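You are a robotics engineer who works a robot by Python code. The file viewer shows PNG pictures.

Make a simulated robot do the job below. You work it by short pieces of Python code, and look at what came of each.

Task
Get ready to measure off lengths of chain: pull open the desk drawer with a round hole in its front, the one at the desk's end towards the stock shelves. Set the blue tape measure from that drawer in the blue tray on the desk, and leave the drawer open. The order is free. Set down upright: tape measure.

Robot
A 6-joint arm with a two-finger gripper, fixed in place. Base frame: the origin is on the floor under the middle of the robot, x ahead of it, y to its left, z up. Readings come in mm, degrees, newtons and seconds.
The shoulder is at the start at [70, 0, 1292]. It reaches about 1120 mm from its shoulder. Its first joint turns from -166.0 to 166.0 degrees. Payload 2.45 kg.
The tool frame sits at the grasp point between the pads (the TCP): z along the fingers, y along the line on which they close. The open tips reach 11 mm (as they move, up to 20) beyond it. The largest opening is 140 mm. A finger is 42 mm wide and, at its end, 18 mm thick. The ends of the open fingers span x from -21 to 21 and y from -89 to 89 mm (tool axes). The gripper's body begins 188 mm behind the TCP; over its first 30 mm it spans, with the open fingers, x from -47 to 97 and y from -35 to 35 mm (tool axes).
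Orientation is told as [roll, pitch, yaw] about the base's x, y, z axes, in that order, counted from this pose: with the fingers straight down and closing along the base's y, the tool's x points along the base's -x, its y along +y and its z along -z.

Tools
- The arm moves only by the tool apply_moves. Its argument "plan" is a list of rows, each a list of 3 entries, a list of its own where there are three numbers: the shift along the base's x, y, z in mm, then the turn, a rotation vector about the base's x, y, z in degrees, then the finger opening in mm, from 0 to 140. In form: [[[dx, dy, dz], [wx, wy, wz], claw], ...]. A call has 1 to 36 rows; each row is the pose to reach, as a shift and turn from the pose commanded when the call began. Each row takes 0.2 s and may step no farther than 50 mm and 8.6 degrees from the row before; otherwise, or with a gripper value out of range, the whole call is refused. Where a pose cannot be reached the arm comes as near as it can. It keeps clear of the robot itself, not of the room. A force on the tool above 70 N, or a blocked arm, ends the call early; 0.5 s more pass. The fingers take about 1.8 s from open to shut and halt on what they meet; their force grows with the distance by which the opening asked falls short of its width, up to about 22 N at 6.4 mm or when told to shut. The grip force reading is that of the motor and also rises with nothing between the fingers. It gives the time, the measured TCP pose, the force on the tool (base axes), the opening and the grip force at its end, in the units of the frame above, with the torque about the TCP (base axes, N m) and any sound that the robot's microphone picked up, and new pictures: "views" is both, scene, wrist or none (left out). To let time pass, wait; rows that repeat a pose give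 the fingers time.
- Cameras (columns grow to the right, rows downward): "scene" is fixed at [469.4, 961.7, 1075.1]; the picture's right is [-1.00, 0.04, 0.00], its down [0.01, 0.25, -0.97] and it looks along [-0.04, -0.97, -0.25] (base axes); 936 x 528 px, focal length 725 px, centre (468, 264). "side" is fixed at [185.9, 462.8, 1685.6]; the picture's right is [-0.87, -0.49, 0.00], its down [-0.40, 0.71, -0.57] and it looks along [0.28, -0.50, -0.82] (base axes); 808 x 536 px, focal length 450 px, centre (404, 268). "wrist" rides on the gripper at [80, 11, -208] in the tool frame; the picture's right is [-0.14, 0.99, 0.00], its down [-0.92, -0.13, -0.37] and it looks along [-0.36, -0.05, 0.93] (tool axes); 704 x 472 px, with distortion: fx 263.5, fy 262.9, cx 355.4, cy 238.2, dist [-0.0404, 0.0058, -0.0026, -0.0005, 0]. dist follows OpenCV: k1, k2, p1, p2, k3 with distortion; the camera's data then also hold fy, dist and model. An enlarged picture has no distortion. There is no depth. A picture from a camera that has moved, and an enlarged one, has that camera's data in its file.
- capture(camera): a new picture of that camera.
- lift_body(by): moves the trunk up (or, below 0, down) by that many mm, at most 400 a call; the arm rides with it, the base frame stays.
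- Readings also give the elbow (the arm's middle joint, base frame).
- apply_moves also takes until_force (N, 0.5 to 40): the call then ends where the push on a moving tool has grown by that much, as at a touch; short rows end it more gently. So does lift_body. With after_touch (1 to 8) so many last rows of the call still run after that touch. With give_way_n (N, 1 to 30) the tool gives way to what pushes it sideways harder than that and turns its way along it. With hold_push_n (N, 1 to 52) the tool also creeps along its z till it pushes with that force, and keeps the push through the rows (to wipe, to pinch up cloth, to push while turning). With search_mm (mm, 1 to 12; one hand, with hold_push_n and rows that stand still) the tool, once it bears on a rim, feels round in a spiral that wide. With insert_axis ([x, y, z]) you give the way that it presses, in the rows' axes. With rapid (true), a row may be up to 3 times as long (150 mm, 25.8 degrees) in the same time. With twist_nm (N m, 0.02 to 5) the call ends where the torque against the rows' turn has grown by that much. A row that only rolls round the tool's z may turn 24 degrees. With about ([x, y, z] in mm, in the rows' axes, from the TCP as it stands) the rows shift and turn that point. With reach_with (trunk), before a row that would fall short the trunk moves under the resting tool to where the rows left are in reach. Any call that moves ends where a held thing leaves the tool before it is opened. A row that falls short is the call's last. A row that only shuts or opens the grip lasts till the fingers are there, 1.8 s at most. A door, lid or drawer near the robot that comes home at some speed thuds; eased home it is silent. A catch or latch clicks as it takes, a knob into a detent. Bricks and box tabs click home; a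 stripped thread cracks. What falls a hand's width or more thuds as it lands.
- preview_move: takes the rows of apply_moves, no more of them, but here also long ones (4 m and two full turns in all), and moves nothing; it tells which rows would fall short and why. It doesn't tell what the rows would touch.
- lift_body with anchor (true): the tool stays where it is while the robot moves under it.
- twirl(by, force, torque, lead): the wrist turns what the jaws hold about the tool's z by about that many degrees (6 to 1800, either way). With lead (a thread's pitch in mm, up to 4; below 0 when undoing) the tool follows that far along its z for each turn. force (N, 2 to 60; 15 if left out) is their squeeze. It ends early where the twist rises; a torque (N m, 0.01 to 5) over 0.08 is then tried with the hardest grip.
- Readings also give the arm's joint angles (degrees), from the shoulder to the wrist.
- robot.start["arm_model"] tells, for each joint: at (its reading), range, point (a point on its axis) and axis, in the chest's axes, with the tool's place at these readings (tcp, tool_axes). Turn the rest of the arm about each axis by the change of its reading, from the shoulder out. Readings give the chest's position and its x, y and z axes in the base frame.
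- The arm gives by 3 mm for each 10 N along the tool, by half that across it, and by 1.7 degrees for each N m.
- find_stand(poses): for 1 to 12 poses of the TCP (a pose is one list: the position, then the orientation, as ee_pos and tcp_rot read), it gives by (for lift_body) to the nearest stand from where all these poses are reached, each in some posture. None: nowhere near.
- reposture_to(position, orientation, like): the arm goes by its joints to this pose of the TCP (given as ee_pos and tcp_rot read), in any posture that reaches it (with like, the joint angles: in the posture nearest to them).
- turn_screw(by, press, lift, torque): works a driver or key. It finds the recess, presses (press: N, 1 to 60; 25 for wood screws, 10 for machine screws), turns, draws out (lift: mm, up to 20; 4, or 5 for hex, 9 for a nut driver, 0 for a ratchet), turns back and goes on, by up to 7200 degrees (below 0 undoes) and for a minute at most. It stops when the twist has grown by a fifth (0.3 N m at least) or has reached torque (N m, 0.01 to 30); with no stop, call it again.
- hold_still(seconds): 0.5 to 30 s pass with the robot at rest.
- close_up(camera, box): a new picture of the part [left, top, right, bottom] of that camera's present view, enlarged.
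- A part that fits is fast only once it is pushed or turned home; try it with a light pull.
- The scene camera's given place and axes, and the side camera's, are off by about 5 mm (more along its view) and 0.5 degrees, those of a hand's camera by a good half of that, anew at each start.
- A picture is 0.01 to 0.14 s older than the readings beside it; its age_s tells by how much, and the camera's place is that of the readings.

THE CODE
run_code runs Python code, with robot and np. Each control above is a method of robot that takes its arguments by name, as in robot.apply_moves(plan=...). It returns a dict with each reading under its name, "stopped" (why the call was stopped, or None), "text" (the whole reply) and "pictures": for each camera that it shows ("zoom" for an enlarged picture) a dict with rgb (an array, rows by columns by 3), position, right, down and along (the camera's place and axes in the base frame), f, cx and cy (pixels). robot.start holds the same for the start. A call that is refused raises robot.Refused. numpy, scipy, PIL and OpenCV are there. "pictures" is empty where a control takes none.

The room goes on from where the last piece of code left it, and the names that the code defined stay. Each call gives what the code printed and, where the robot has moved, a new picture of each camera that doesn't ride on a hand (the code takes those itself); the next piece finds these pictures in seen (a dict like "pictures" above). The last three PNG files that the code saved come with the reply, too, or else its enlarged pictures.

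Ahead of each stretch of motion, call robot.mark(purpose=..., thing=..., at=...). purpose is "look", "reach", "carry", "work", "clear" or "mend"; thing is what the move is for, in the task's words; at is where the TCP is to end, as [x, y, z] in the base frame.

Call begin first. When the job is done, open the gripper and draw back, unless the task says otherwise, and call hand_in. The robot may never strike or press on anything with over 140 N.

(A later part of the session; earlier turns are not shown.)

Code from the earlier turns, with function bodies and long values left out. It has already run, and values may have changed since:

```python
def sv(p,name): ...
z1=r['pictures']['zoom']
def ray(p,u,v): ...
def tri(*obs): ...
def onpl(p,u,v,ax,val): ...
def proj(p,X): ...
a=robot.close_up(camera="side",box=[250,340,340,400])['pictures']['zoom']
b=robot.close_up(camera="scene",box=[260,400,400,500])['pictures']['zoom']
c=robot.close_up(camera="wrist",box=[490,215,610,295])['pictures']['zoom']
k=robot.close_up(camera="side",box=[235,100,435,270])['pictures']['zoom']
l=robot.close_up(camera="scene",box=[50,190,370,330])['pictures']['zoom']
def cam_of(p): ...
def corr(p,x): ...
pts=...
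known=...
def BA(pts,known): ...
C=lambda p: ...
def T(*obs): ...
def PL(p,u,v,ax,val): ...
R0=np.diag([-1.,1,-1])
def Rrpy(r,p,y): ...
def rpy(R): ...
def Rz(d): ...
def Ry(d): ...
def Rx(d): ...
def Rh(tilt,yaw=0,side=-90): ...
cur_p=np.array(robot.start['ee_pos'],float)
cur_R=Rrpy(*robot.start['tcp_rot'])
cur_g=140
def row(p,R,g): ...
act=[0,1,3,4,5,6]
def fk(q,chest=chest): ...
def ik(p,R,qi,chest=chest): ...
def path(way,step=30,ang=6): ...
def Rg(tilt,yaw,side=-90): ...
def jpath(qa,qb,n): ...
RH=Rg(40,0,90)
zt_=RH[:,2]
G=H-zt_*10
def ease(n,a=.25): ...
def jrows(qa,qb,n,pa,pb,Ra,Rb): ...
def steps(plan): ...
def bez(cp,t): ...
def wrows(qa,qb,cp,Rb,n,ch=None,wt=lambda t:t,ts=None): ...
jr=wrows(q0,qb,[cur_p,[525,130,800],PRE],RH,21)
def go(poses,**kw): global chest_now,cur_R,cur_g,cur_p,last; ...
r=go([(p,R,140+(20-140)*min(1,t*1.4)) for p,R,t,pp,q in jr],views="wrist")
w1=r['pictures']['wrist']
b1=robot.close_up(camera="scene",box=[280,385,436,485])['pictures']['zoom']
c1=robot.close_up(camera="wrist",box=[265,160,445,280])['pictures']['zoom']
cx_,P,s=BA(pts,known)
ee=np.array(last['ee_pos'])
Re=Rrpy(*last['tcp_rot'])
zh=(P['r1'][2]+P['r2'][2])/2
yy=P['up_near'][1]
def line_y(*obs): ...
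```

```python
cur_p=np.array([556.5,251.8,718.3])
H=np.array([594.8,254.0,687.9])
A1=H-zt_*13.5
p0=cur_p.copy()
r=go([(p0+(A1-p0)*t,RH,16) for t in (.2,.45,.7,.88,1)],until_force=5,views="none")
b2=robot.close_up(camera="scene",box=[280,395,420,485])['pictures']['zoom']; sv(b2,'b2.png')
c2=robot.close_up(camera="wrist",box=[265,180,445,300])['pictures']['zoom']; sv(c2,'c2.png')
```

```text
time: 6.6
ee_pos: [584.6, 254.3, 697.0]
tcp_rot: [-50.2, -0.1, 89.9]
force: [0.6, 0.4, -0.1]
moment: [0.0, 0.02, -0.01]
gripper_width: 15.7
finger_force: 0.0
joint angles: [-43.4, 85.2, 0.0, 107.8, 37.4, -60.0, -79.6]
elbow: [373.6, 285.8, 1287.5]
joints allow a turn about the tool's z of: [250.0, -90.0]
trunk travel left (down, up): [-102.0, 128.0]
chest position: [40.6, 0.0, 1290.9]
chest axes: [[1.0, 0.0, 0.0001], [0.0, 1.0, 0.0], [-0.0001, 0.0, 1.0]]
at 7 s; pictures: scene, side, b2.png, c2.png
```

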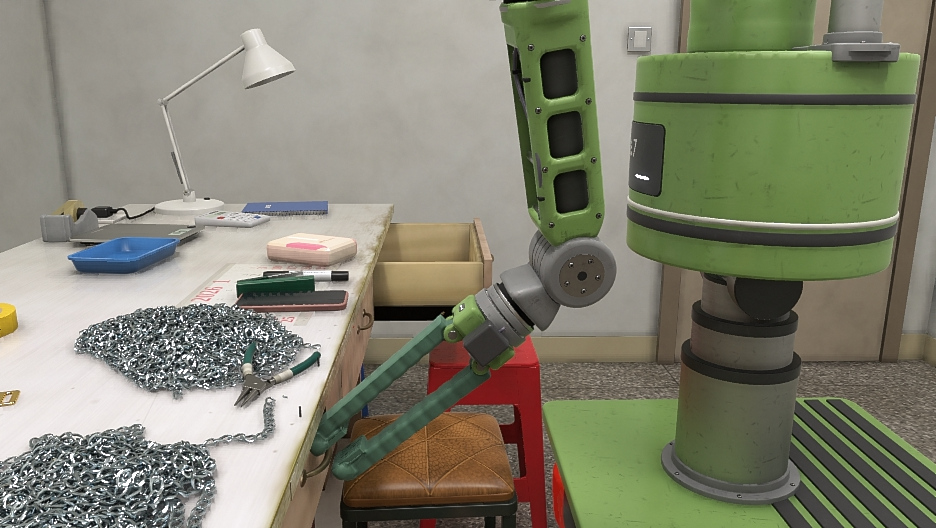

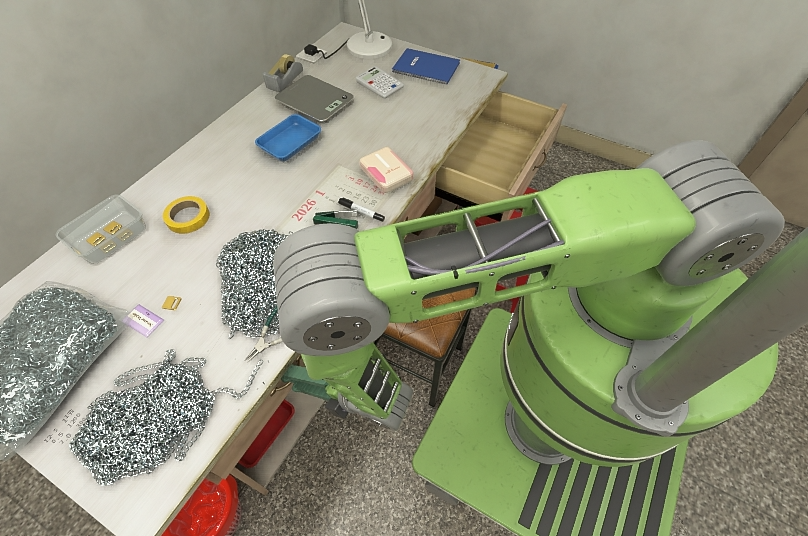

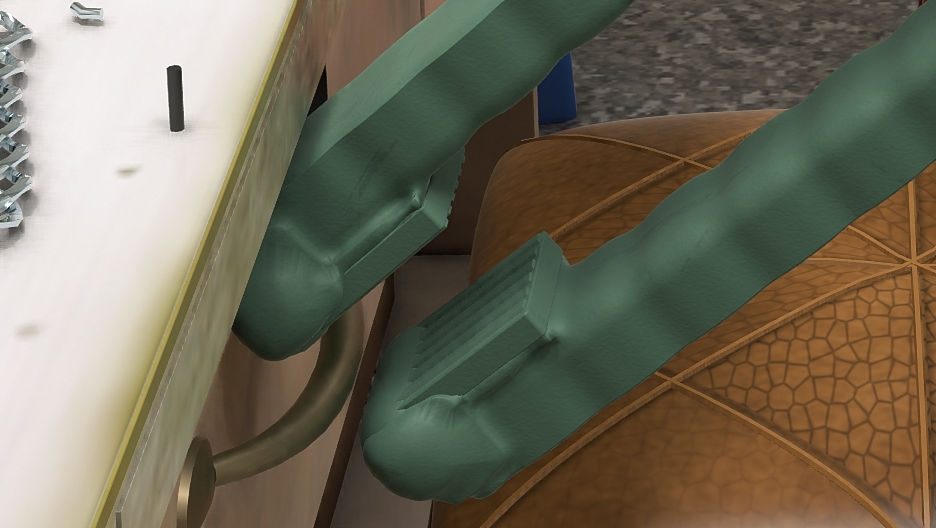

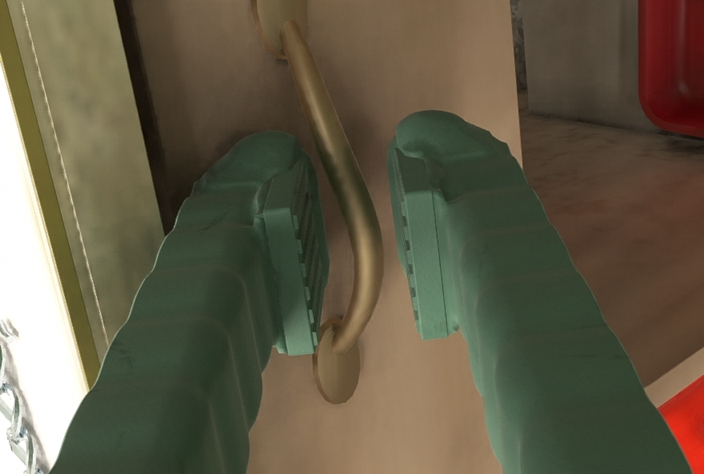

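```python
G=H-zt_*9.5
r=go([(G,RH,12),(G,RH,0),(G,RH,0)],views="none")
b2=robot.close_up(camera="scene",box=[280,395,420,485])['pictures']['zoom']; sv(b2,'b2.png')
c2=robot.close_up(camera="wrist",box=[265,180,445,300])['pictures']['zoom']; sv(c2,'c2.png')
```

```text
time: 7.6
ee_pos: [586.5, 253.9, 696.4]
tcp_rot: [-50.1, 0.4, 90.3]
force: [-2.5, 0.1, 5.0]
mean force: [-3.07, 0.25, 5.72]
moment: [-0.31, -0.05, 0.16]
gripper_width: 11.0
finger_force: 21.9
joint angles: [-43.2, 85.5, 0.0, 107.4, 37.4, -60.0, -80.4]
elbow: [373.0, 288.9, 1286.1]
joints allow a turn about the tool's z of: [250.0, -90.0]
trunk travel left (down, up): [-102.0, 128.0]
chest position: [40.2, -0.1, 1290.9]
chest axes: [[1.0, 0.0, 0.0004], [0.0, 1.0, 0.0001], [-0.0004, -0.0001, 1.0]]
at 8 s; pictures: scene, side, b2.png, c2.png
```

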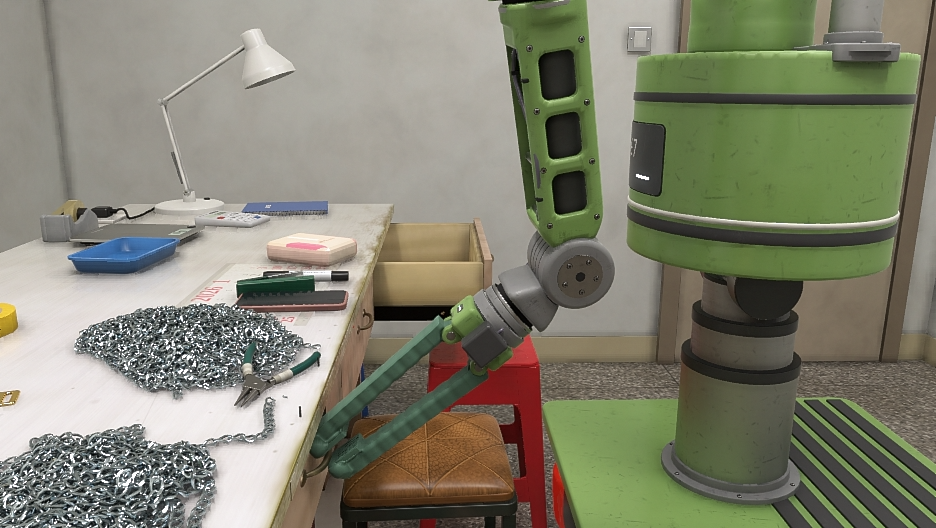

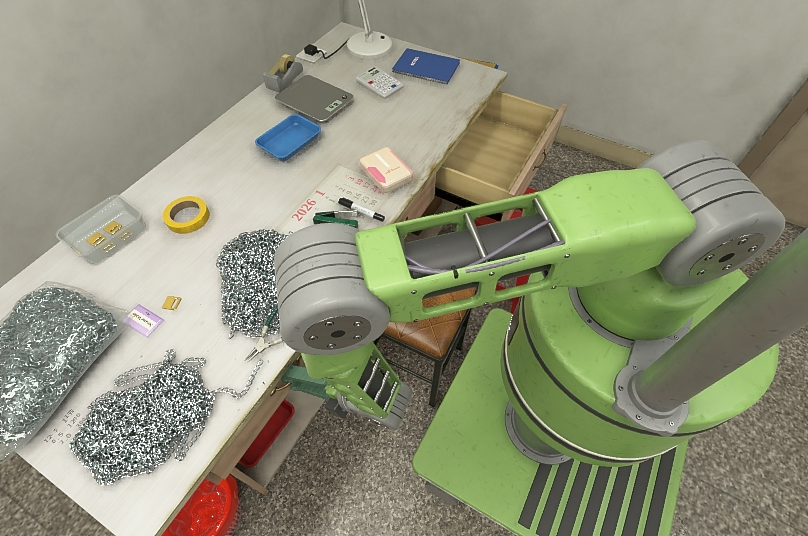

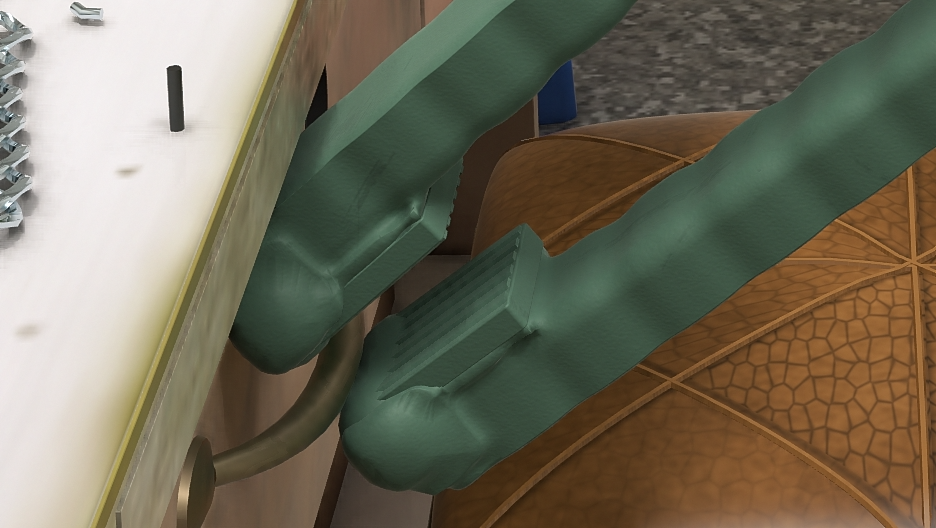

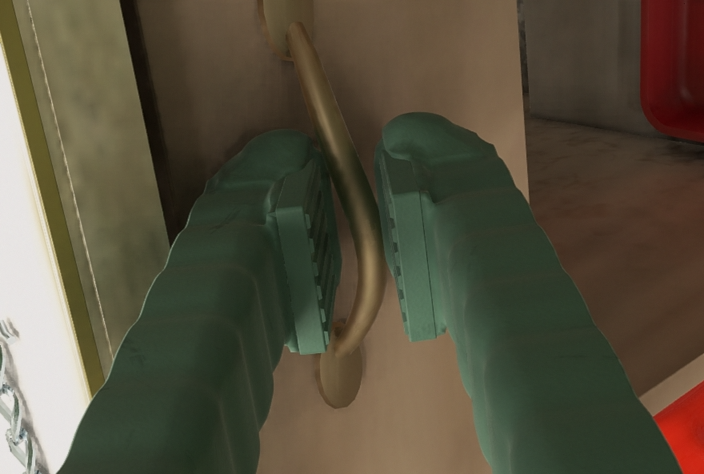

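```python
E=G+[-243,0,1.0]
robot.mark(purpose="work",thing="desk drawer with a round hole in its front",at=E.round(1).tolist())
poses=[(G+[-243*t,0,1.0],RH,0) for t in ease(24,.3)]
print(robot.preview_move(plan=[row(*x) for x in poses])['text'])
r=go(poses,views="wrist")
w2=r['pictures']['wrist']; sv(w2,'w2.png')
```

```text
every row is in reach
time: 9.1
ee_pos: [552.3, 255.2, 694.8]
tcp_rot: [-50.0, -0.1, 89.9]
force: [-0.2, -0.5, 0.0]
moment: [0.01, 0.02, 0.0]
gripper_width: 0.1
finger_force: 21.1
joint angles: [-47.1, 86.0, 0.0, 110.4, 39.3, -62.1, -76.4]
elbow: [355.0, 303.9, 1278.7]
joints allow a turn about the tool's z of: [240.0, -90.0]
trunk travel left (down, up): [-102.0, 128.0]
chest position: [40.7, 0.2, 1290.9]
chest axes: [[1.0, -0.0001, 0.0], [0.0001, 1.0, -0.0002], [0.0, 0.0002, 1.0]]
stopped in row 6: the held thing left the tool; the commanded pose is now the measured one
at 9 s; pictures: scene, side, w2.png
```

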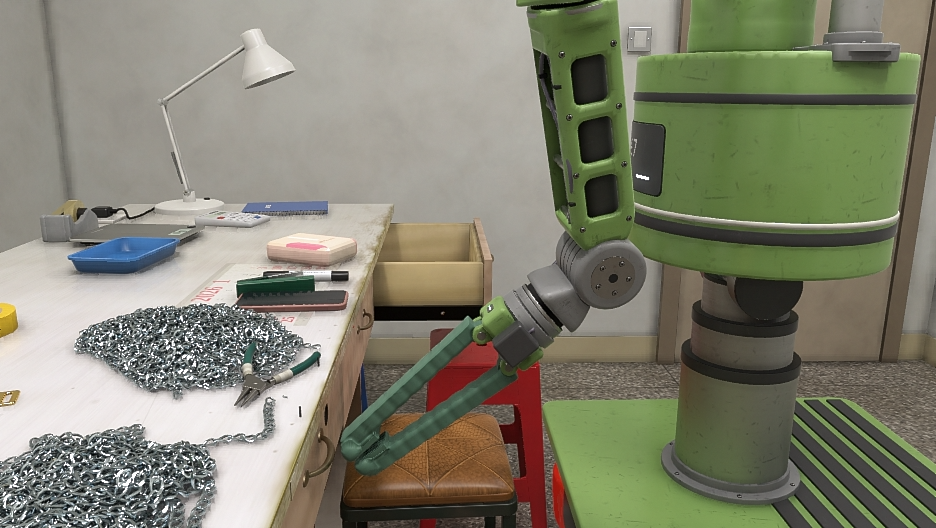

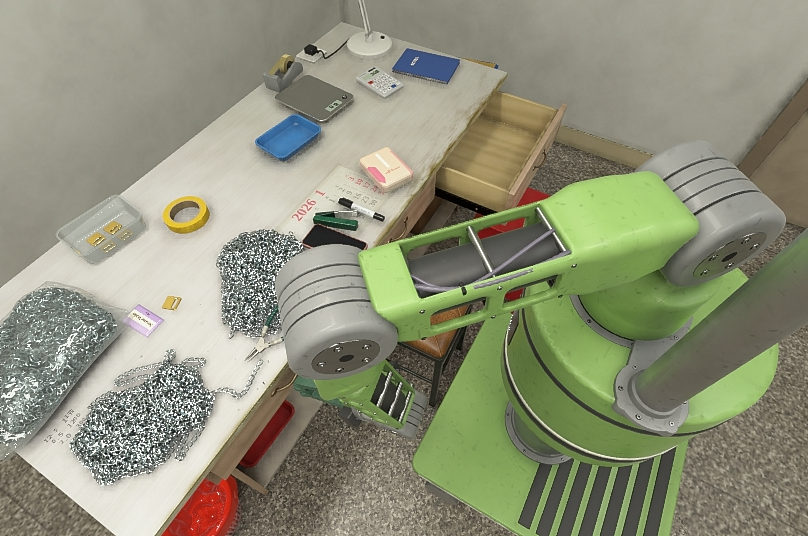

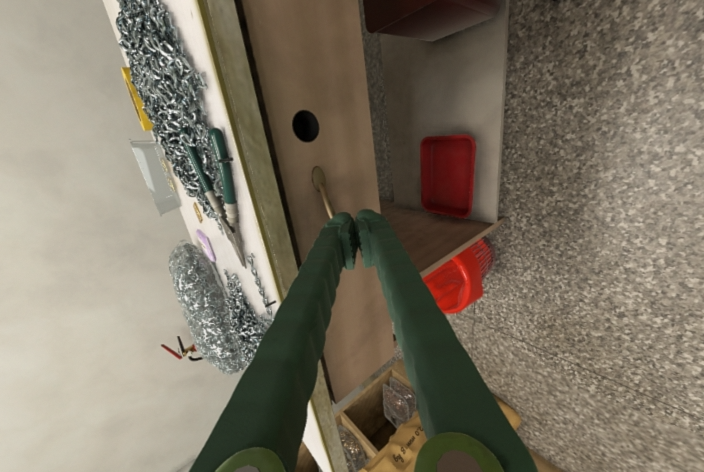

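```python
b3=robot.close_up(camera="scene",box=[260,400,400,500])['pictures']['zoom']; sv(b3,'b3.png')
c3=robot.close_up(camera="wrist",box=[265,160,445,280])['pictures']['zoom']; sv(c3,'c3.png')
a3=robot.close_up(camera="side",box=[250,340,340,400])['pictures']['zoom']; sv(a3,'a3.png')
```

```text
at 9 s; pictures: b3.png, c3.png, a3.png
```

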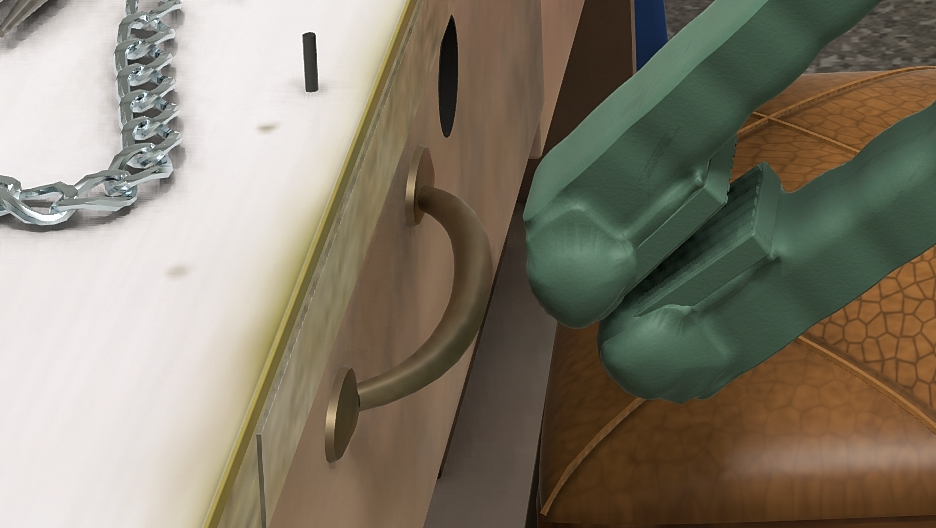

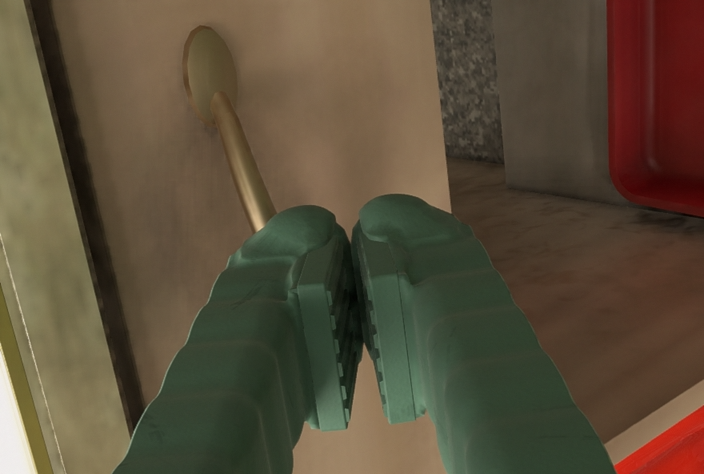

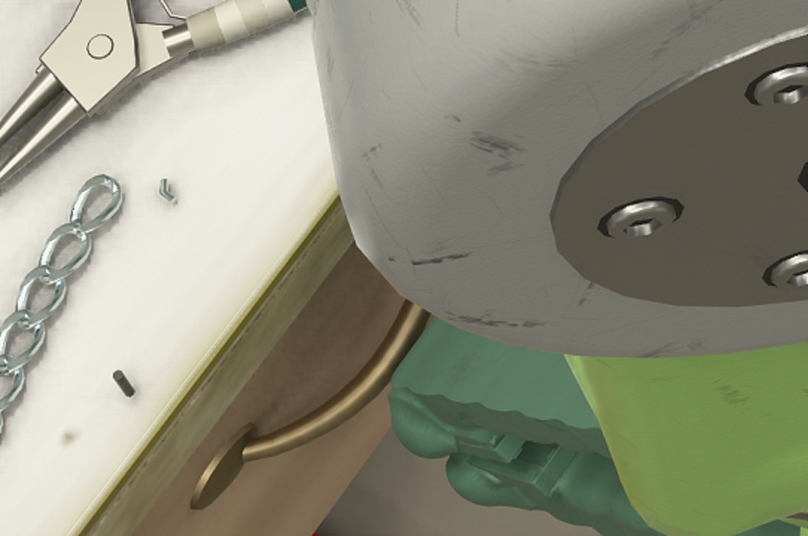

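```python
print(T((a3,226,467),(b3,346,414)), T((b3,423,186),(c3,212,76)))
H2=np.array([592.1,254.5,687.9])
R2=Rg(10,0,90); z2_=R2[:,2]
G2=H2-z2_*1.5; PRE2=H2-z2_*30
p0=cur_p.copy()
poses=[(p0+(PRE2-p0)*t,Rg(40-30*t,0,90),20) for t in ease(6)]
print(robot.preview_move(plan=[row(*x) for x in poses]+[row(G2,R2,20)]+[row(G2-[d,0,0],R2,0) for d in (100,160,170,175,180,185,190)])['text'])
robot.mark(purpose="mend",thing="handle of the desk drawer with a round hole",at=G2.round(1).tolist())
r=go(poses,views="none")
r=go([(PRE2+(G2-PRE2)*t,R2,20) for t in (.25,.5,.72,.88,.96,1)],until_force=4,views="none")
b2=robot.close_up(camera="scene",box=[280,405,420,495])['pictures']['zoom']; sv(b2,'b2.png')
c2=robot.close_up(camera="wrist",box=[265,180,445,300])['pictures']['zoom']; sv(c2,'c2.png')
```

```text
(array([610.1, 302. , 688.2]), [0.2, 0.2]) (array([609.9, 206.9, 687.3]), [0.0, 0.0])
would fall short: row 14 (row 14: the arm would meet the robot's body; short by 6.0 mm and 0.0 degrees; no clear posture reaches the last pose from here; it does with the tool turned by [-2.0, 11.0, -10.0] degrees about the base axes; with reach_with the robot looks for a place from which the rows are in reach)
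time: 10.7
ee_pos: [562.0, 254.0, 692.9]
tcp_rot: [-79.9, -0.1, 90.0]
force: [0.9, 0.2, -0.3]
moment: [0.03, 0.0, 0.0]
gripper_width: 19.7
finger_force: 0.1
joint angles: [-55.2, 107.5, 0.0, 89.7, 54.0, -89.9, -75.9]
elbow: [288.3, 316.8, 1126.7]
joints allow a turn about the tool's z of: [240.0, -90.0]
trunk travel left (down, up): [-102.0, 128.0]
chest position: [40.8, -0.1, 1290.9]
chest axes: [[1.0, 0.0, -0.0001], [0.0, 1.0, 0.0001], [0.0001, -0.0001, 1.0]]
time: 12.7
ee_pos: [587.7, 254.5, 689.2]
tcp_rot: [-79.9, -0.1, 90.1]
force: [-0.3, -0.3, 1.0]
moment: [-0.01, 0.04, 0.0]
gripper_width: 19.7
finger_force: 0.0
joint angles: [-51.3, 107.7, 0.0, 87.1, 50.2, -89.2, -78.4]
elbow: [310.3, 302.6, 1125.8]
joints allow a turn about the tool's z of: [250.0, -90.0]
trunk travel left (down, up): [-102.0, 128.0]
chest position: [40.7, 0.0, 1290.9]
chest axes: [[1.0, 0.0, 0.0], [0.0, 1.0, 0.0], [0.0, 0.0, 1.0]]
stopped in row 6: the force on the tool changed by as much as was asked; the commanded pose now lies on the row's line, as far along as the tool got
at 13 s; pictures: scene, side, b2.png, c2.png
```

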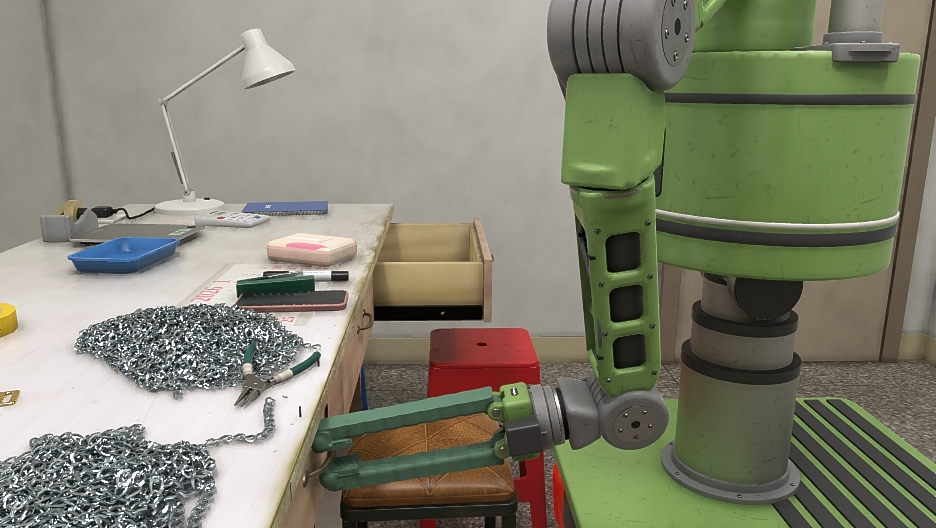

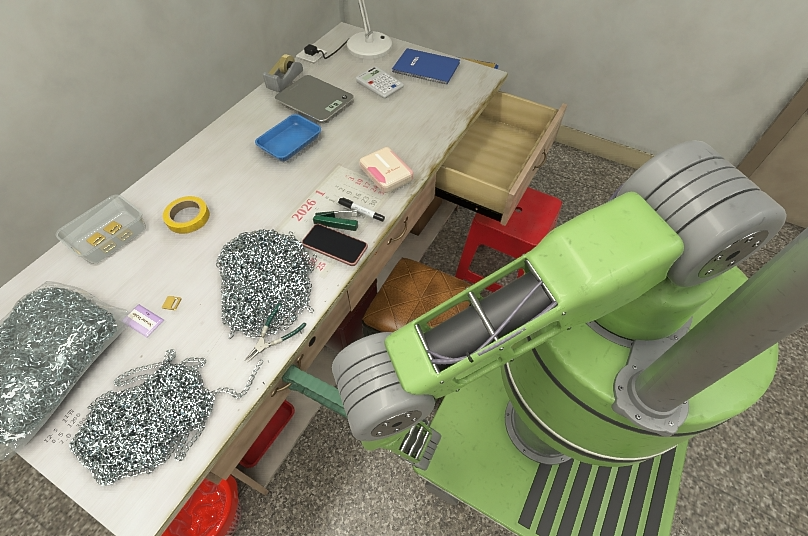

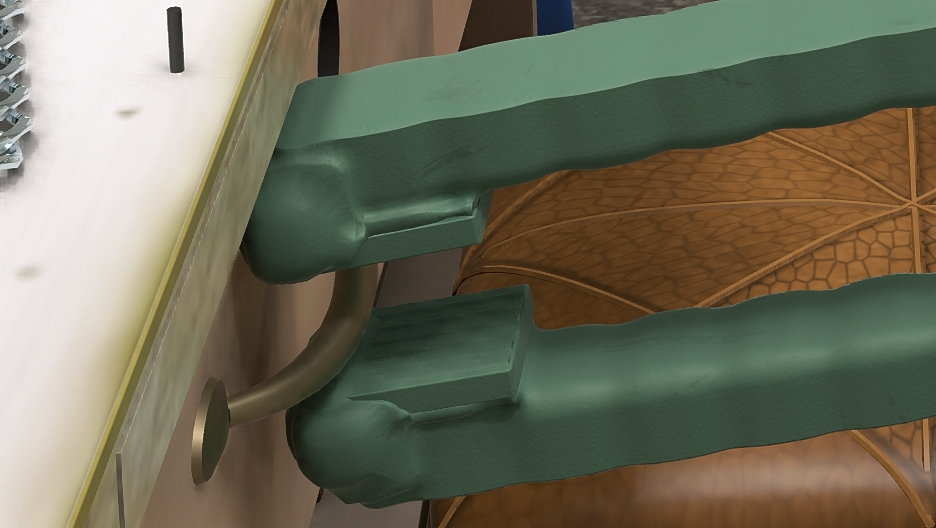

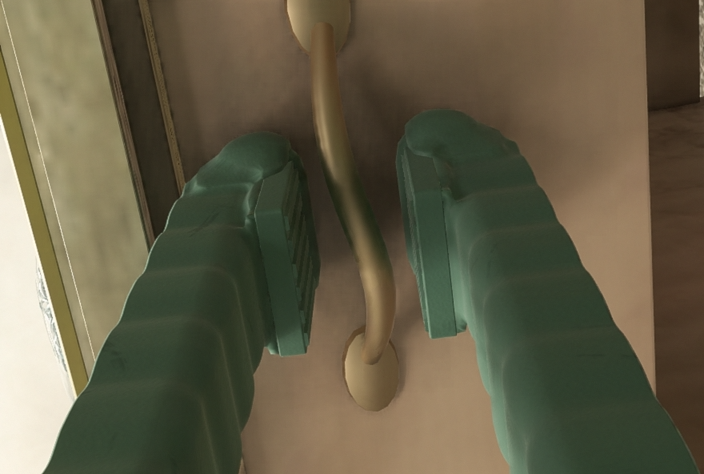

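```python
cur_R=R2
G2=cur_p+[1.5,0,-0.5]
r=go([(G2,R2,12),(G2,R2,0),(G2,R2,0)],views="none")
E=G2+[-181,0,0]
robot.mark(purpose="work",thing="desk drawer with a round hole in its front",at=E.round(1).tolist())
r=go([(G2-[d,0,0],R2,0) for d in (1,2.5,4.5,7,9.5,12)],views="none")
b2=robot.close_up(camera="scene",box=[280,405,420,495])['pictures']['zoom']; sv(b2,'b2.png')
c2=robot.close_up(camera="wrist",box=[265,180,445,300])['pictures']['zoom']; sv(c2,'c2.png')
```

```text
time: 13.8
ee_pos: [589.8, 253.5, 688.5]
tcp_rot: [-80.1, 1.1, 90.2]
force: [-2.6, 0.6, 1.1]
mean force: [-2.42, 0.31, 0.67]
moment: [-0.55, -0.02, 0.06]
gripper_width: 9.7
finger_force: 21.8
joint angles: [-51.2, 107.7, 0.0, 86.8, 50.1, -89.2, -79.7]
elbow: [311.8, 300.0, 1125.3]
joints allow a turn about the tool's z of: [250.0, -90.0]
trunk travel left (down, up): [-102.0, 128.0]
chest position: [40.5, 0.0, 1290.9]
chest axes: [[1.0, 0.0, 0.0002], [0.0, 1.0, 0.0], [-0.0002, 0.0, 1.0]]
time: 15.3
ee_pos: [583.7, 253.8, 689.4]
tcp_rot: [-80.1, 1.1, 90.2]
force: [8.9, -0.8, 1.5]
moment: [-0.57, 0.0, 0.17]
gripper_width: 9.7
finger_force: 21.9
joint angles: [-52.2, 107.9, 0.0, 87.3, 51.1, -89.5, -79.0]
elbow: [303.8, 303.8, 1125.9]
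joints allow a turn about the tool's z of: [250.0, -90.0]
trunk travel left (down, up): [-102.0, 128.0]
chest position: [41.0, 0.0, 1290.9]
chest axes: [[1.0, 0.0, -0.0002], [0.0, 1.0, 0.0], [0.0002, 0.0, 1.0]]
at 15 s; pictures: scene, side, b2.png, c2.png
```

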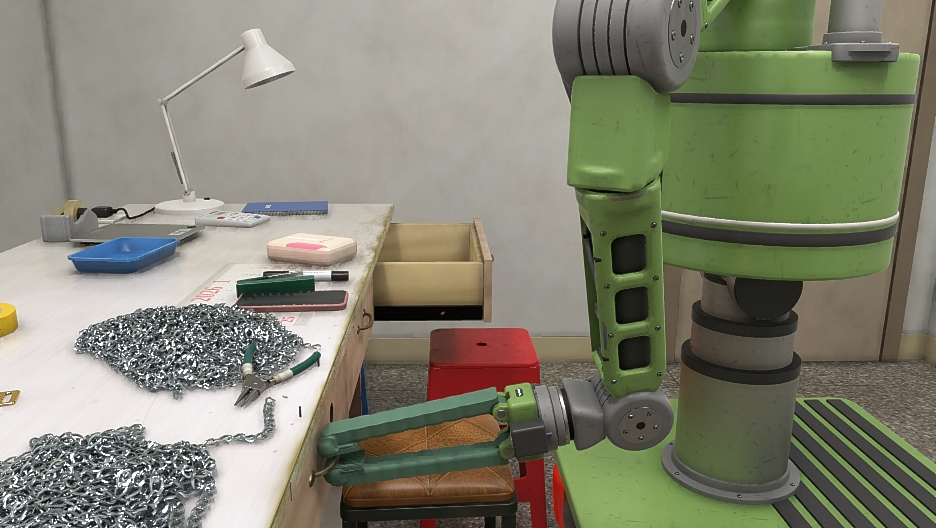

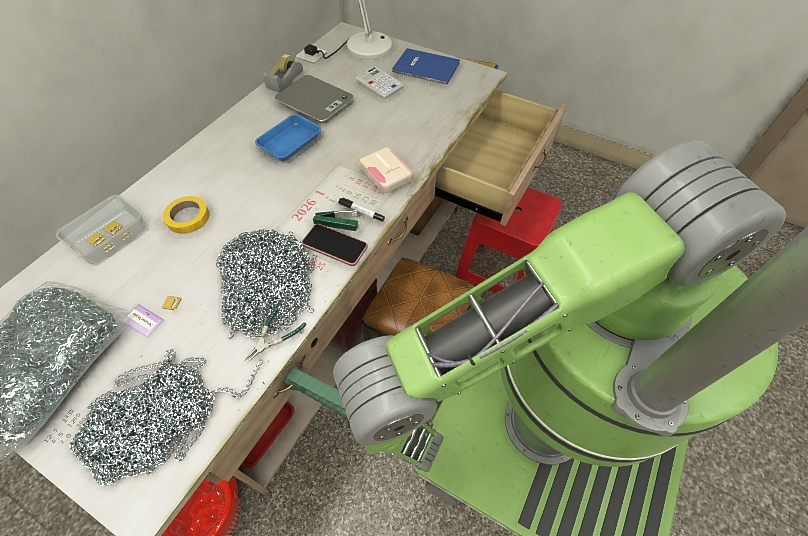

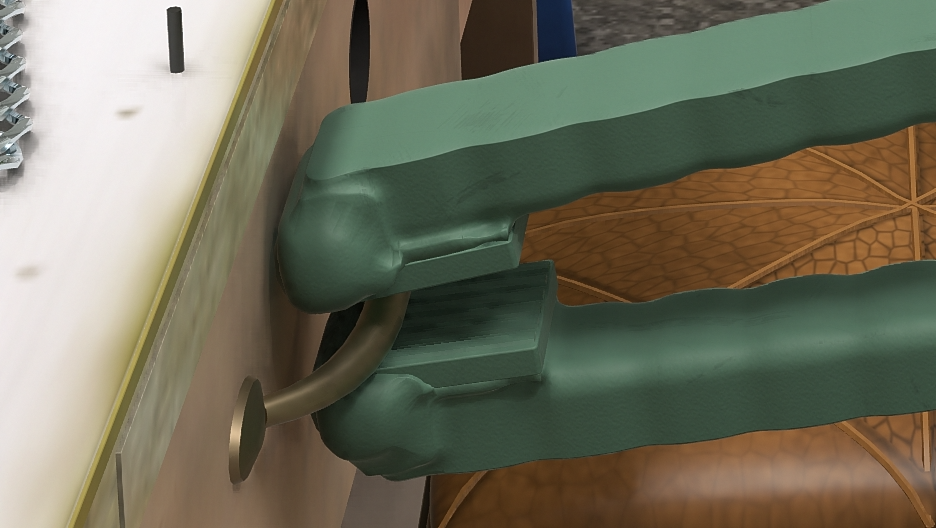

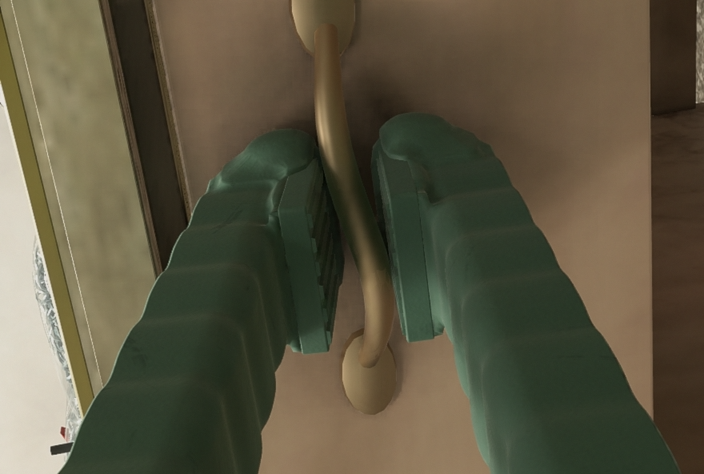

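```python
p0=cur_p.copy(); E=np.array([406.5,p0[1],p0[2]])
poses=[(p0+(E-p0)*t,R2,0) for t in ease(24,.2)]
print(robot.preview_move(plan=[row(*x) for x in poses])['text'])
r=go(poses,views="wrist")
w2=r['pictures']['wrist']; sv(w2,'w2.png')
a4=robot.close_up(camera="side",box=[190,280,450,536])['pictures']['zoom']; sv(a4,'a4.png')
b4=robot.close_up(camera="scene",box=[260,320,560,528])['pictures']['zoom']; sv(b4,'b4.png')
```

```text
every row is in reach
time: 20.3
ee_pos: [411.8, 254.4, 689.8]
tcp_rot: [-80.1, 0.9, 90.1]
force: [8.3, -0.7, 3.2]
moment: [-0.57, -0.07, 0.02]
gripper_width: 9.7
finger_force: 21.3
joint angles: [-84.3, 110.1, 0.0, 94.0, 80.9, -83.3, -66.7]
elbow: [109.0, 374.5, 1111.4]
joints allow a turn about the tool's z of: [230.0, -100.0]
trunk travel left (down, up): [-102.0, 128.0]
chest position: [41.0, -0.1, 1291.0]
chest axes: [[1.0, 0.0, -0.0002], [0.0, 1.0, 0.0], [0.0002, 0.0, 1.0]]
at 20 s; pictures: scene, side, w2.png, a4.png, b4.png
```

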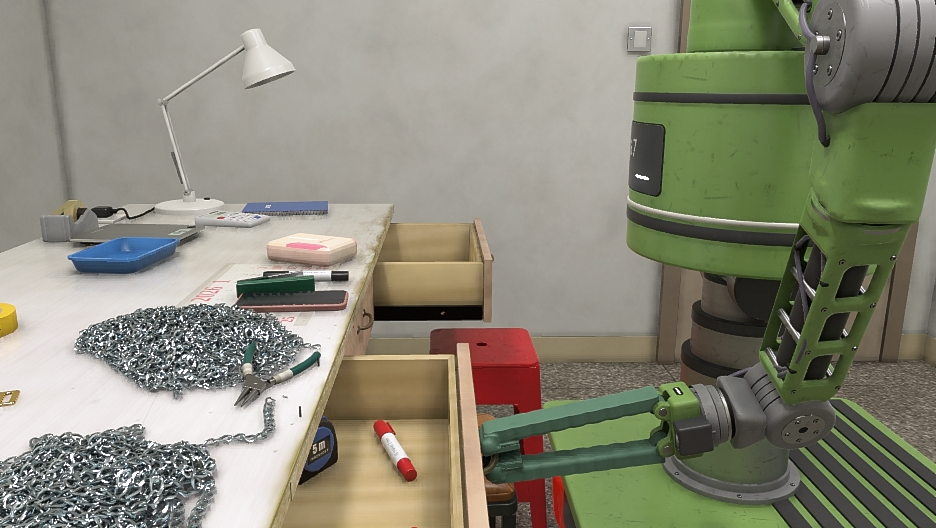

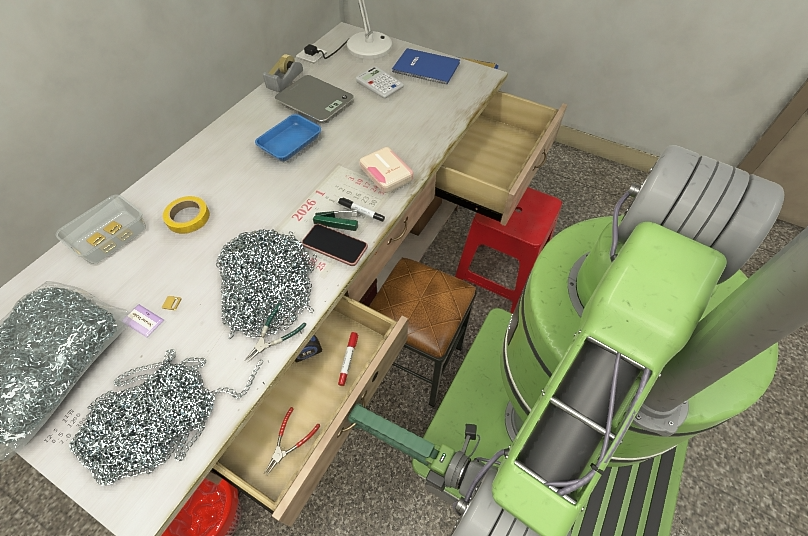

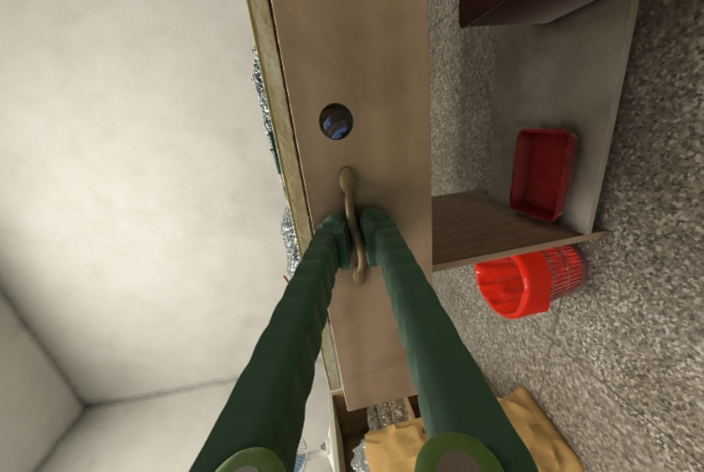

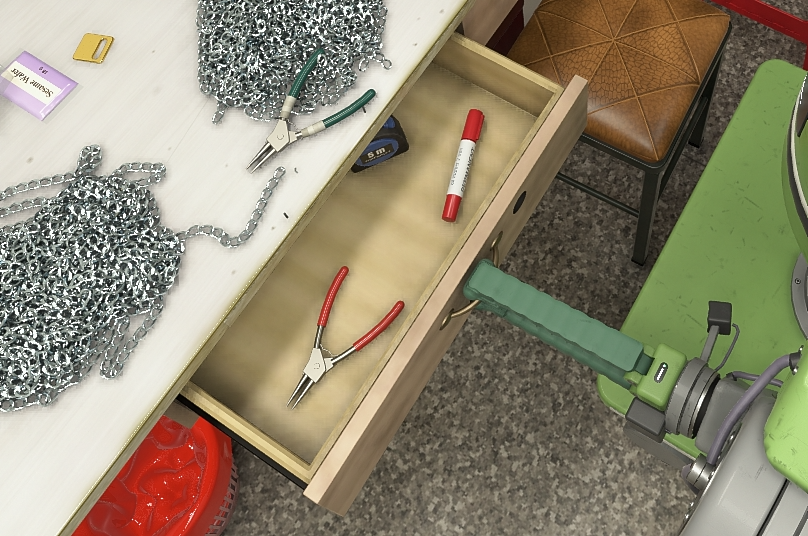

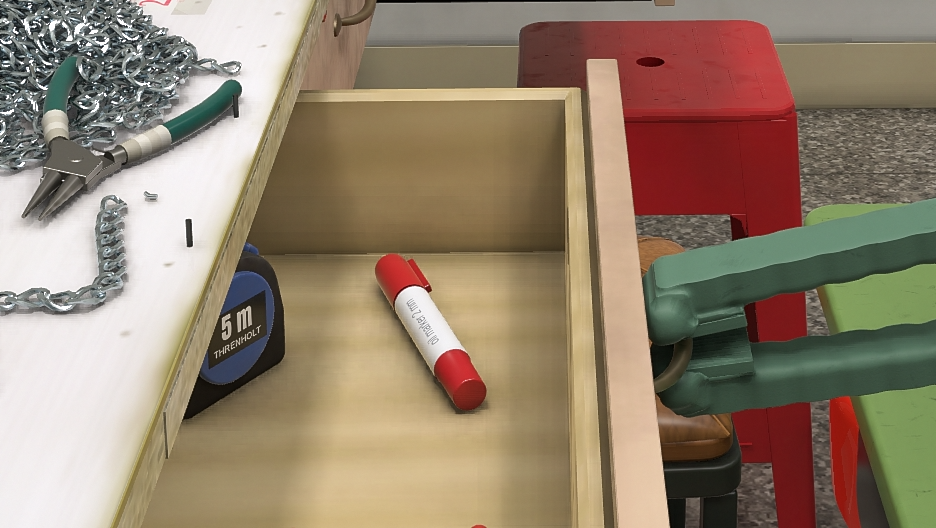

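```python
a5=robot.close_up(camera="side",box=[270,310,390,390])['pictures']['zoom']; sv(a5,'a5.png')
b5=robot.close_up(camera="scene",box=[260,405,410,495])['pictures']['zoom']; sv(b5,'b5.png')
print('front top far outer',T((a4,588,80),(b4,617,59)),'inner',T((a4,575,74),(b4,587,59)))
print('box inner top corner',T((a4,555,92),(b4,566,100)),'floor corner',T((a4,537,119),(b4,566,251)))
print('marker near end',T((a4,449,217),(b4,470,396)), 'far end',T((a4,476,112),(b4,389,265)))
print('tape bottom corner',T((a4,409,149),(b4,284,361)))
```

```text
front top far outer (array([432.8,   7.2, 723. ]), [0.3, 0.3]) inner (array([449.6,   8. , 723.5]), [0.3, 0.3])
box inner top corner (array([461.8,  33.1, 709.4]), [0.4, 0.4]) floor corner (array([473. ,  44.4, 630.2]), [11.9, 11.9])
marker near end (array([509.7, 196.3, 627. ]), [0.7, 0.7]) far end (array([556. ,  69.6, 630.9]), [0.7, 0.7])
tape bottom corner (array([602.7, 147.1, 619.3]), [0.2, 0.2])
at 20 s; pictures: a5.png, b5.png
```

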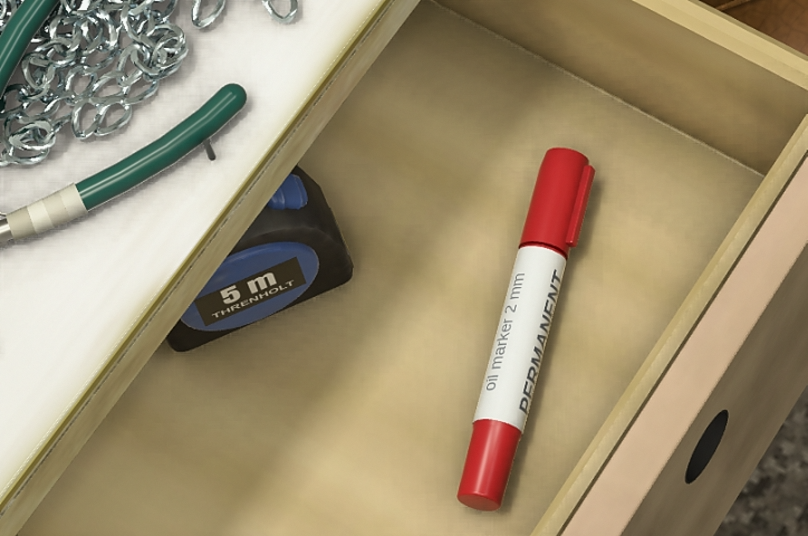

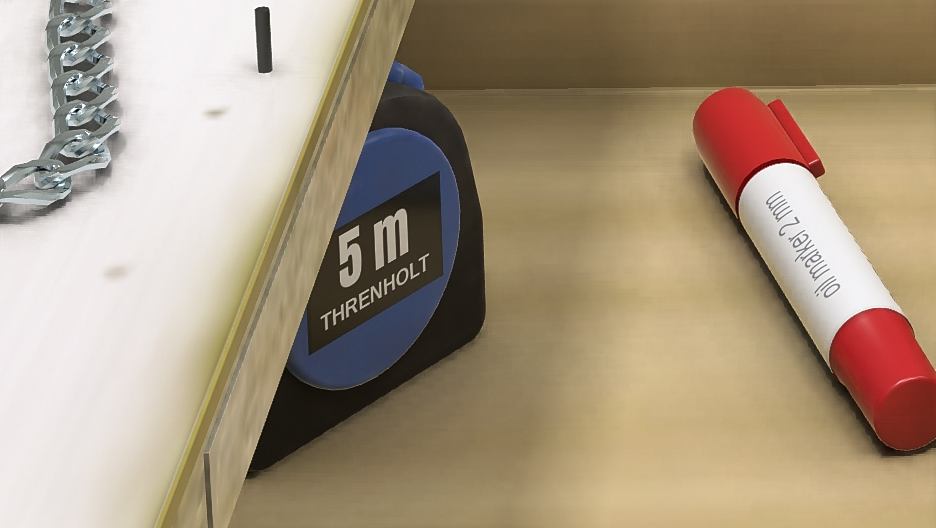

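```python
L1=T((a5,296,257),(b5,439,171)); L2=T((a5,305,283),(b5,443,276)); L3=T((a5,206,327),(b5,310,355))
print(L1,L2,L3)
print('bottom corners',T((a5,350,281),(b5,478,336)),T((a5,178,352),(b5,256,472)))
dv=L3[0]-L2[0]; print('heading',np.degrees(np.arctan2(dv[1],dv[0])), 'label centre',(L1[0]+L3[0])/2)
print('floor corner',T((a5,765,178),(b4,566,251)))
print('button',T((a5,297,176),(b5,415,70)))
ee=np.array(last['ee_pos'])
for tl,yw in [(20,0),(30,0),(45,0),(10,-30),(10,-40),(10,-45),(10,-50),(20,-40),(30,-35)]:
    R=Rg(tl,yw,90)
    plan=[row(cur_p,R,0)]+[row(cur_p-[d,0,0],R,0) for d in range(10,140,10)]
    print(tl,yw,str(robot.preview_move(plan=plan)['would fall short'])[:150])
```

```text
(array([606.7, 165.5, 667.1]), [0.3, 0.3]) (array([607.3, 165.4, 643.3]), [0.0, 0.0]) (array([628.8, 197.5, 643.7]), [0.3, 0.3])
bottom corners (array([602.7, 149.6, 620.4]), [0.4, 0.4]) (array([639.9, 205.4, 622.8]), [0.4, 0.4])
heading 56.186539026212365 label centre [617.75 181.5  655.4 ]
floor corner (array([472.9,  42.9, 629.5]), [11.8, 11.8])
button (array([616.8, 143.7, 680.5]), [2.5, 2.5])
20 0 row 3, 4, 5, 6, 7, 8, 9, 10, 11, 12, 13, 14 (row 3: the arm would meet the robot's body; short by 6.0 mm and 0.0 degrees; no clear posture reaches the
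30 0 row 5, 6, 7, 8, 9, 10, 11, 12, 13, 14 (row 5: the arm would meet the robot's body; short by 4.0 mm and 0.0 degrees; no clear posture reaches the last 
45 0 row 10, 11, 12, 13, 14 (row 10: the arm would meet the robot's body; short by 4.0 mm and 0.0 degrees; no clear posture reaches the last pose from here
10 -30 row 5, 6, 7, 8, 9, 10, 11, 12, 13, 14 (row 5: the arm would meet the robot's body; short by 10.0 mm and 0.0 degrees; no clear posture reaches the last
10 -40 row 8, 9, 10, 11, 12, 13, 14 (row 8: the arm would meet the robot's body; short by 11.0 mm and 0.0 degrees; no clear posture reaches the last pose fro
10 -45 row 9, 10, 11, 12, 13, 14 (row 9: the arm would meet the robot's body; short by 4.0 mm and 0.0 degrees; no clear posture reaches the last pose from he
10 -50 row 12, 13, 14 (row 12: the arm would meet the robot's body; short by 11.0 mm and 0.0 degrees; no clear posture reaches the last pose from here; it do
20 -40 row 8, 9, 10, 11, 12, 13, 14 (row 8: the arm would meet the robot's body; short by 4.0 mm and 0.0 degrees; no clear posture reaches the last pose from
30 -35 row 9, 10, 11, 12, 13, 14 (row 9: the arm would meet the robot's body; short by 10.0 mm and 0.0 degrees; no clear posture reaches the last pose from h
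at 20 s; pictures: scene, side
```

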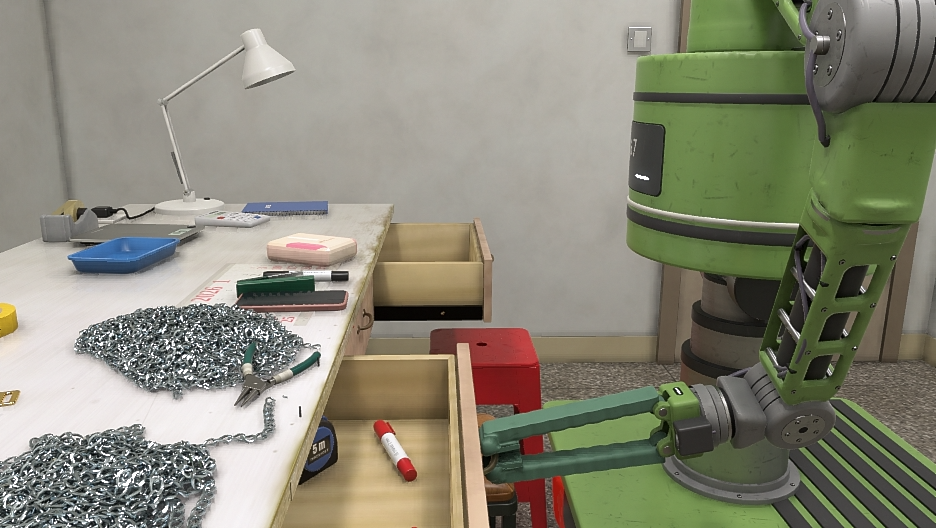

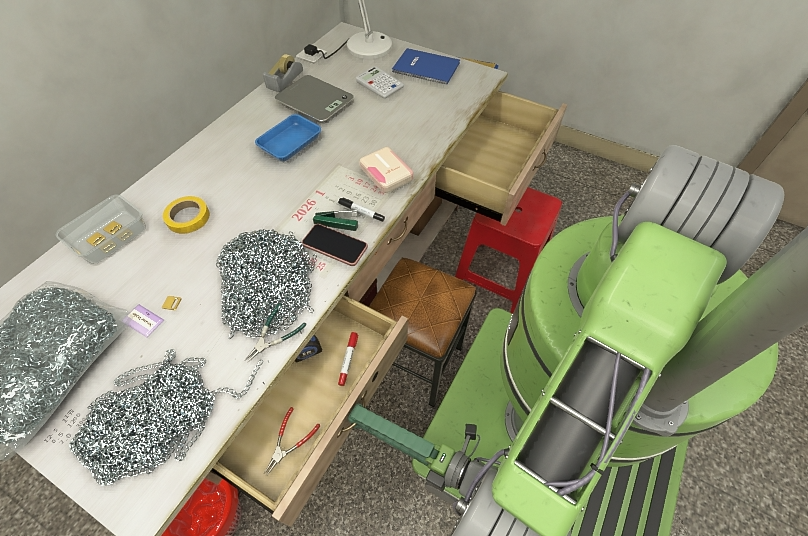

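```python
from scipy.interpolate import PchipInterpolator, CubicSpline
def finger_pts(g):
    prof=np.array([(9.7,-25),(9.7,-10),(9.7,0),(9.7,10),(11,17),(19,20),(28,18),(37,8),(37,-20),(37,-50),(37,-90),(37,-130),(37,-180),(18,-40),(18,-90),(18,-140)],float)
    ang=np.arcsin((g-19.4)/2/198); c_,s_=np.cos(ang),np.sin(ang); piv=np.array([24,-188.])
    d=prof-piv; pr=piv+np.c_[d[:,0]*c_+d[:,1]*s_,-d[:,0]*s_+d[:,1]*c_]
    return np.array([(x*(21 if z0>-12 else 16),sg*y,z) for (y,z),z0 in zip(pr,prof[:,1]) for sg in (1,-1) for x in (-1,0,1)])
cam_pts=np.array([(x,y,z) for x,z in [(70,-213),(96,-203),(106,-230),(82,-240)] for y in (-5,27)]+[(x,y,z) for x in (-47,38) for y in (-36,36) for z in (-188,-260)],float)
def boxd(Pw,lo,hi):
    d=np.maximum(np.array(lo)-Pw,Pw-np.array(hi)); return (np.linalg.norm(np.maximum(d,0),axis=1)+np.minimum(d.max(1),0)).min()
def clear(p,R,g,xf):
    Pw=p+np.vstack([finger_pts(g),cam_pts])@R.T
    bow=np.array([(xf-20+52*(1-np.cos(t)),254.5+52*np.sin(t),688) for t in np.linspace(-.85,.85,25)])
    return dict(front=boxd(Pw,(xf,7,600),(xf+17,500,723.5)),wall=boxd(Pw,(xf+17,21,600),(xf+29,485,709.5)),side=boxd(Pw,(xf+17,21,600),(800,33,709.5)),
      desk=boxd(Pw,(596,-1020,735),(1300,520,761)),bow=np.linalg.norm(Pw[:,None]-bow[None],axis=2).min()-4.1)
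W=np.array([[406.5,254.5,688.7,10,22],[404,254.5,690.3,14,22],[397,254.5,693.5,20,22],[385,253,702,26,24],[376,247,716,33,34],[377,236,731,40.5,46],[386,221,742,48,58],[400,205,748,55.5,66],[415,190,749,63,66],[429,178,744,70,66],[438,171,733,76,66],[441,168,719,79,66],[442,168,707,80,66],[442,168,701,80,66]])
poses=[(w[:3],Rg(w[3],0,90),w[4]) for w in W]
q=np.array(last['joint angles'])
for p,R,g_ in poses:
    q,er=ik(p,R,q); print(p,q[act].round(0),{k_:round(v) for k_,v in clear(p,R,g_,433).items()})
RK=poses[-1][1]
plan=[row(*x) for x in poses]; print(steps(plan))
print(robot.preview_move(plan=plan+[row([x,168,701],RK,66) for x in (400,360,340,320,310)])['text'])
print('tray rim', T((k,278,45),(l,215,198)),T((k,360,90),(l,379,205)),T((k,236,187),(l,235,266)),T((k,153,133),(l,52,256)))
def Rt(a,hd): return Rz(hd)@Ry(-a)@R0
for a_ in (45,48,50,52,55,60):
    print(a_,robot.find_stand(poses=[[1037,-325,806]+rpy(Rt(a_,-18.5)).tolist()])['text'])
```

```text
[406.5 254.5 688.7] [-85. 110.  94.  82. -83. -66.] {'front': 3, 'wall': 20, 'side': 202, 'desk': 168, 'bow': 6}
[404.  254.5 690.3] [-85. 107.  99.  79. -80. -64.] {'front': 4, 'wall': 22, 'side': 202, 'desk': 169, 'bow': 7}
[397.  254.5 693.5] [-84. 102. 105.  76. -75. -62.] {'front': 9, 'wall': 27, 'side': 202, 'desk': 173, 'bow': 7}
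[385. 253. 702.] [-84.  97. 112.  72. -70. -59.] {'front': 19, 'wall': 38, 'side': 203, 'desk': 182, 'bow': 15}
[376. 247. 716.] [-81.  92. 120.  65. -66. -56.] {'front': 26, 'wall': 46, 'side': 198, 'desk': 186, 'bow': 29}
[377. 236. 731.] [-75.  85. 127.  55. -64. -54.] {'front': 28, 'wall': 50, 'side': 189, 'desk': 179, 'bow': 37}
[386. 221. 742.] [-65.  80. 133.  44. -62. -56.] {'front': 29, 'wall': 49, 'side': 174, 'desk': 163, 'bow': 40}
[400. 205. 748.] [-54.  74. 136.  33. -57. -61.] {'front': 30, 'wall': 46, 'side': 158, 'desk': 144, 'bow': 41}
[415. 190. 749.] [-44.  70. 136.  25. -48. -67.] {'front': 27, 'wall': 40, 'side': 142, 'desk': 126, 'bow': 41}
[429. 178. 744.] [-36.  67. 133.  19. -38. -71.] {'front': 24, 'wall': 31, 'side': 128, 'desk': 109, 'bow': 38}
[438. 171. 733.] [-31.  66. 129.  15. -28. -74.] {'front': 24, 'wall': 21, 'side': 118, 'desk': 99, 'bow': 34}
[441. 168. 719.] [-29.  67. 126.  13. -23. -74.] {'front': 22, 'wall': 15, 'side': 114, 'desk': 96, 'bow': 30}
[442. 168. 707.] [-28.  69. 124.  13. -22. -74.] {'front': 21, 'wall': 12, 'side': 114, 'desk': 97, 'bow': 29}
[442. 168. 701.] [-28.  69. 123.  13. -22. -74.] {'front': 18, 'wall': 11, 'side': 114, 'desk': 98, 'bow': 29}
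(np.float64(22.1), np.float64(7.5), np.float64(7.5))
every row is in reach
tray rim (array([1081.9, -422.3,  789.2]), [0.1, 0.1]) (array([ 970.7, -407.3,  787.1]), [0.4, 0.4]) (array([ 992.9, -238.6,  786.4]), [2.1, 2.1]) (array([1105.7, -257.3,  789. ]), [1.7, 1.7])
45 by: None
48 by: None
50 by: None
52 by: None
55 by: None
60 by: None
at 20 s; pictures: scene, side
```

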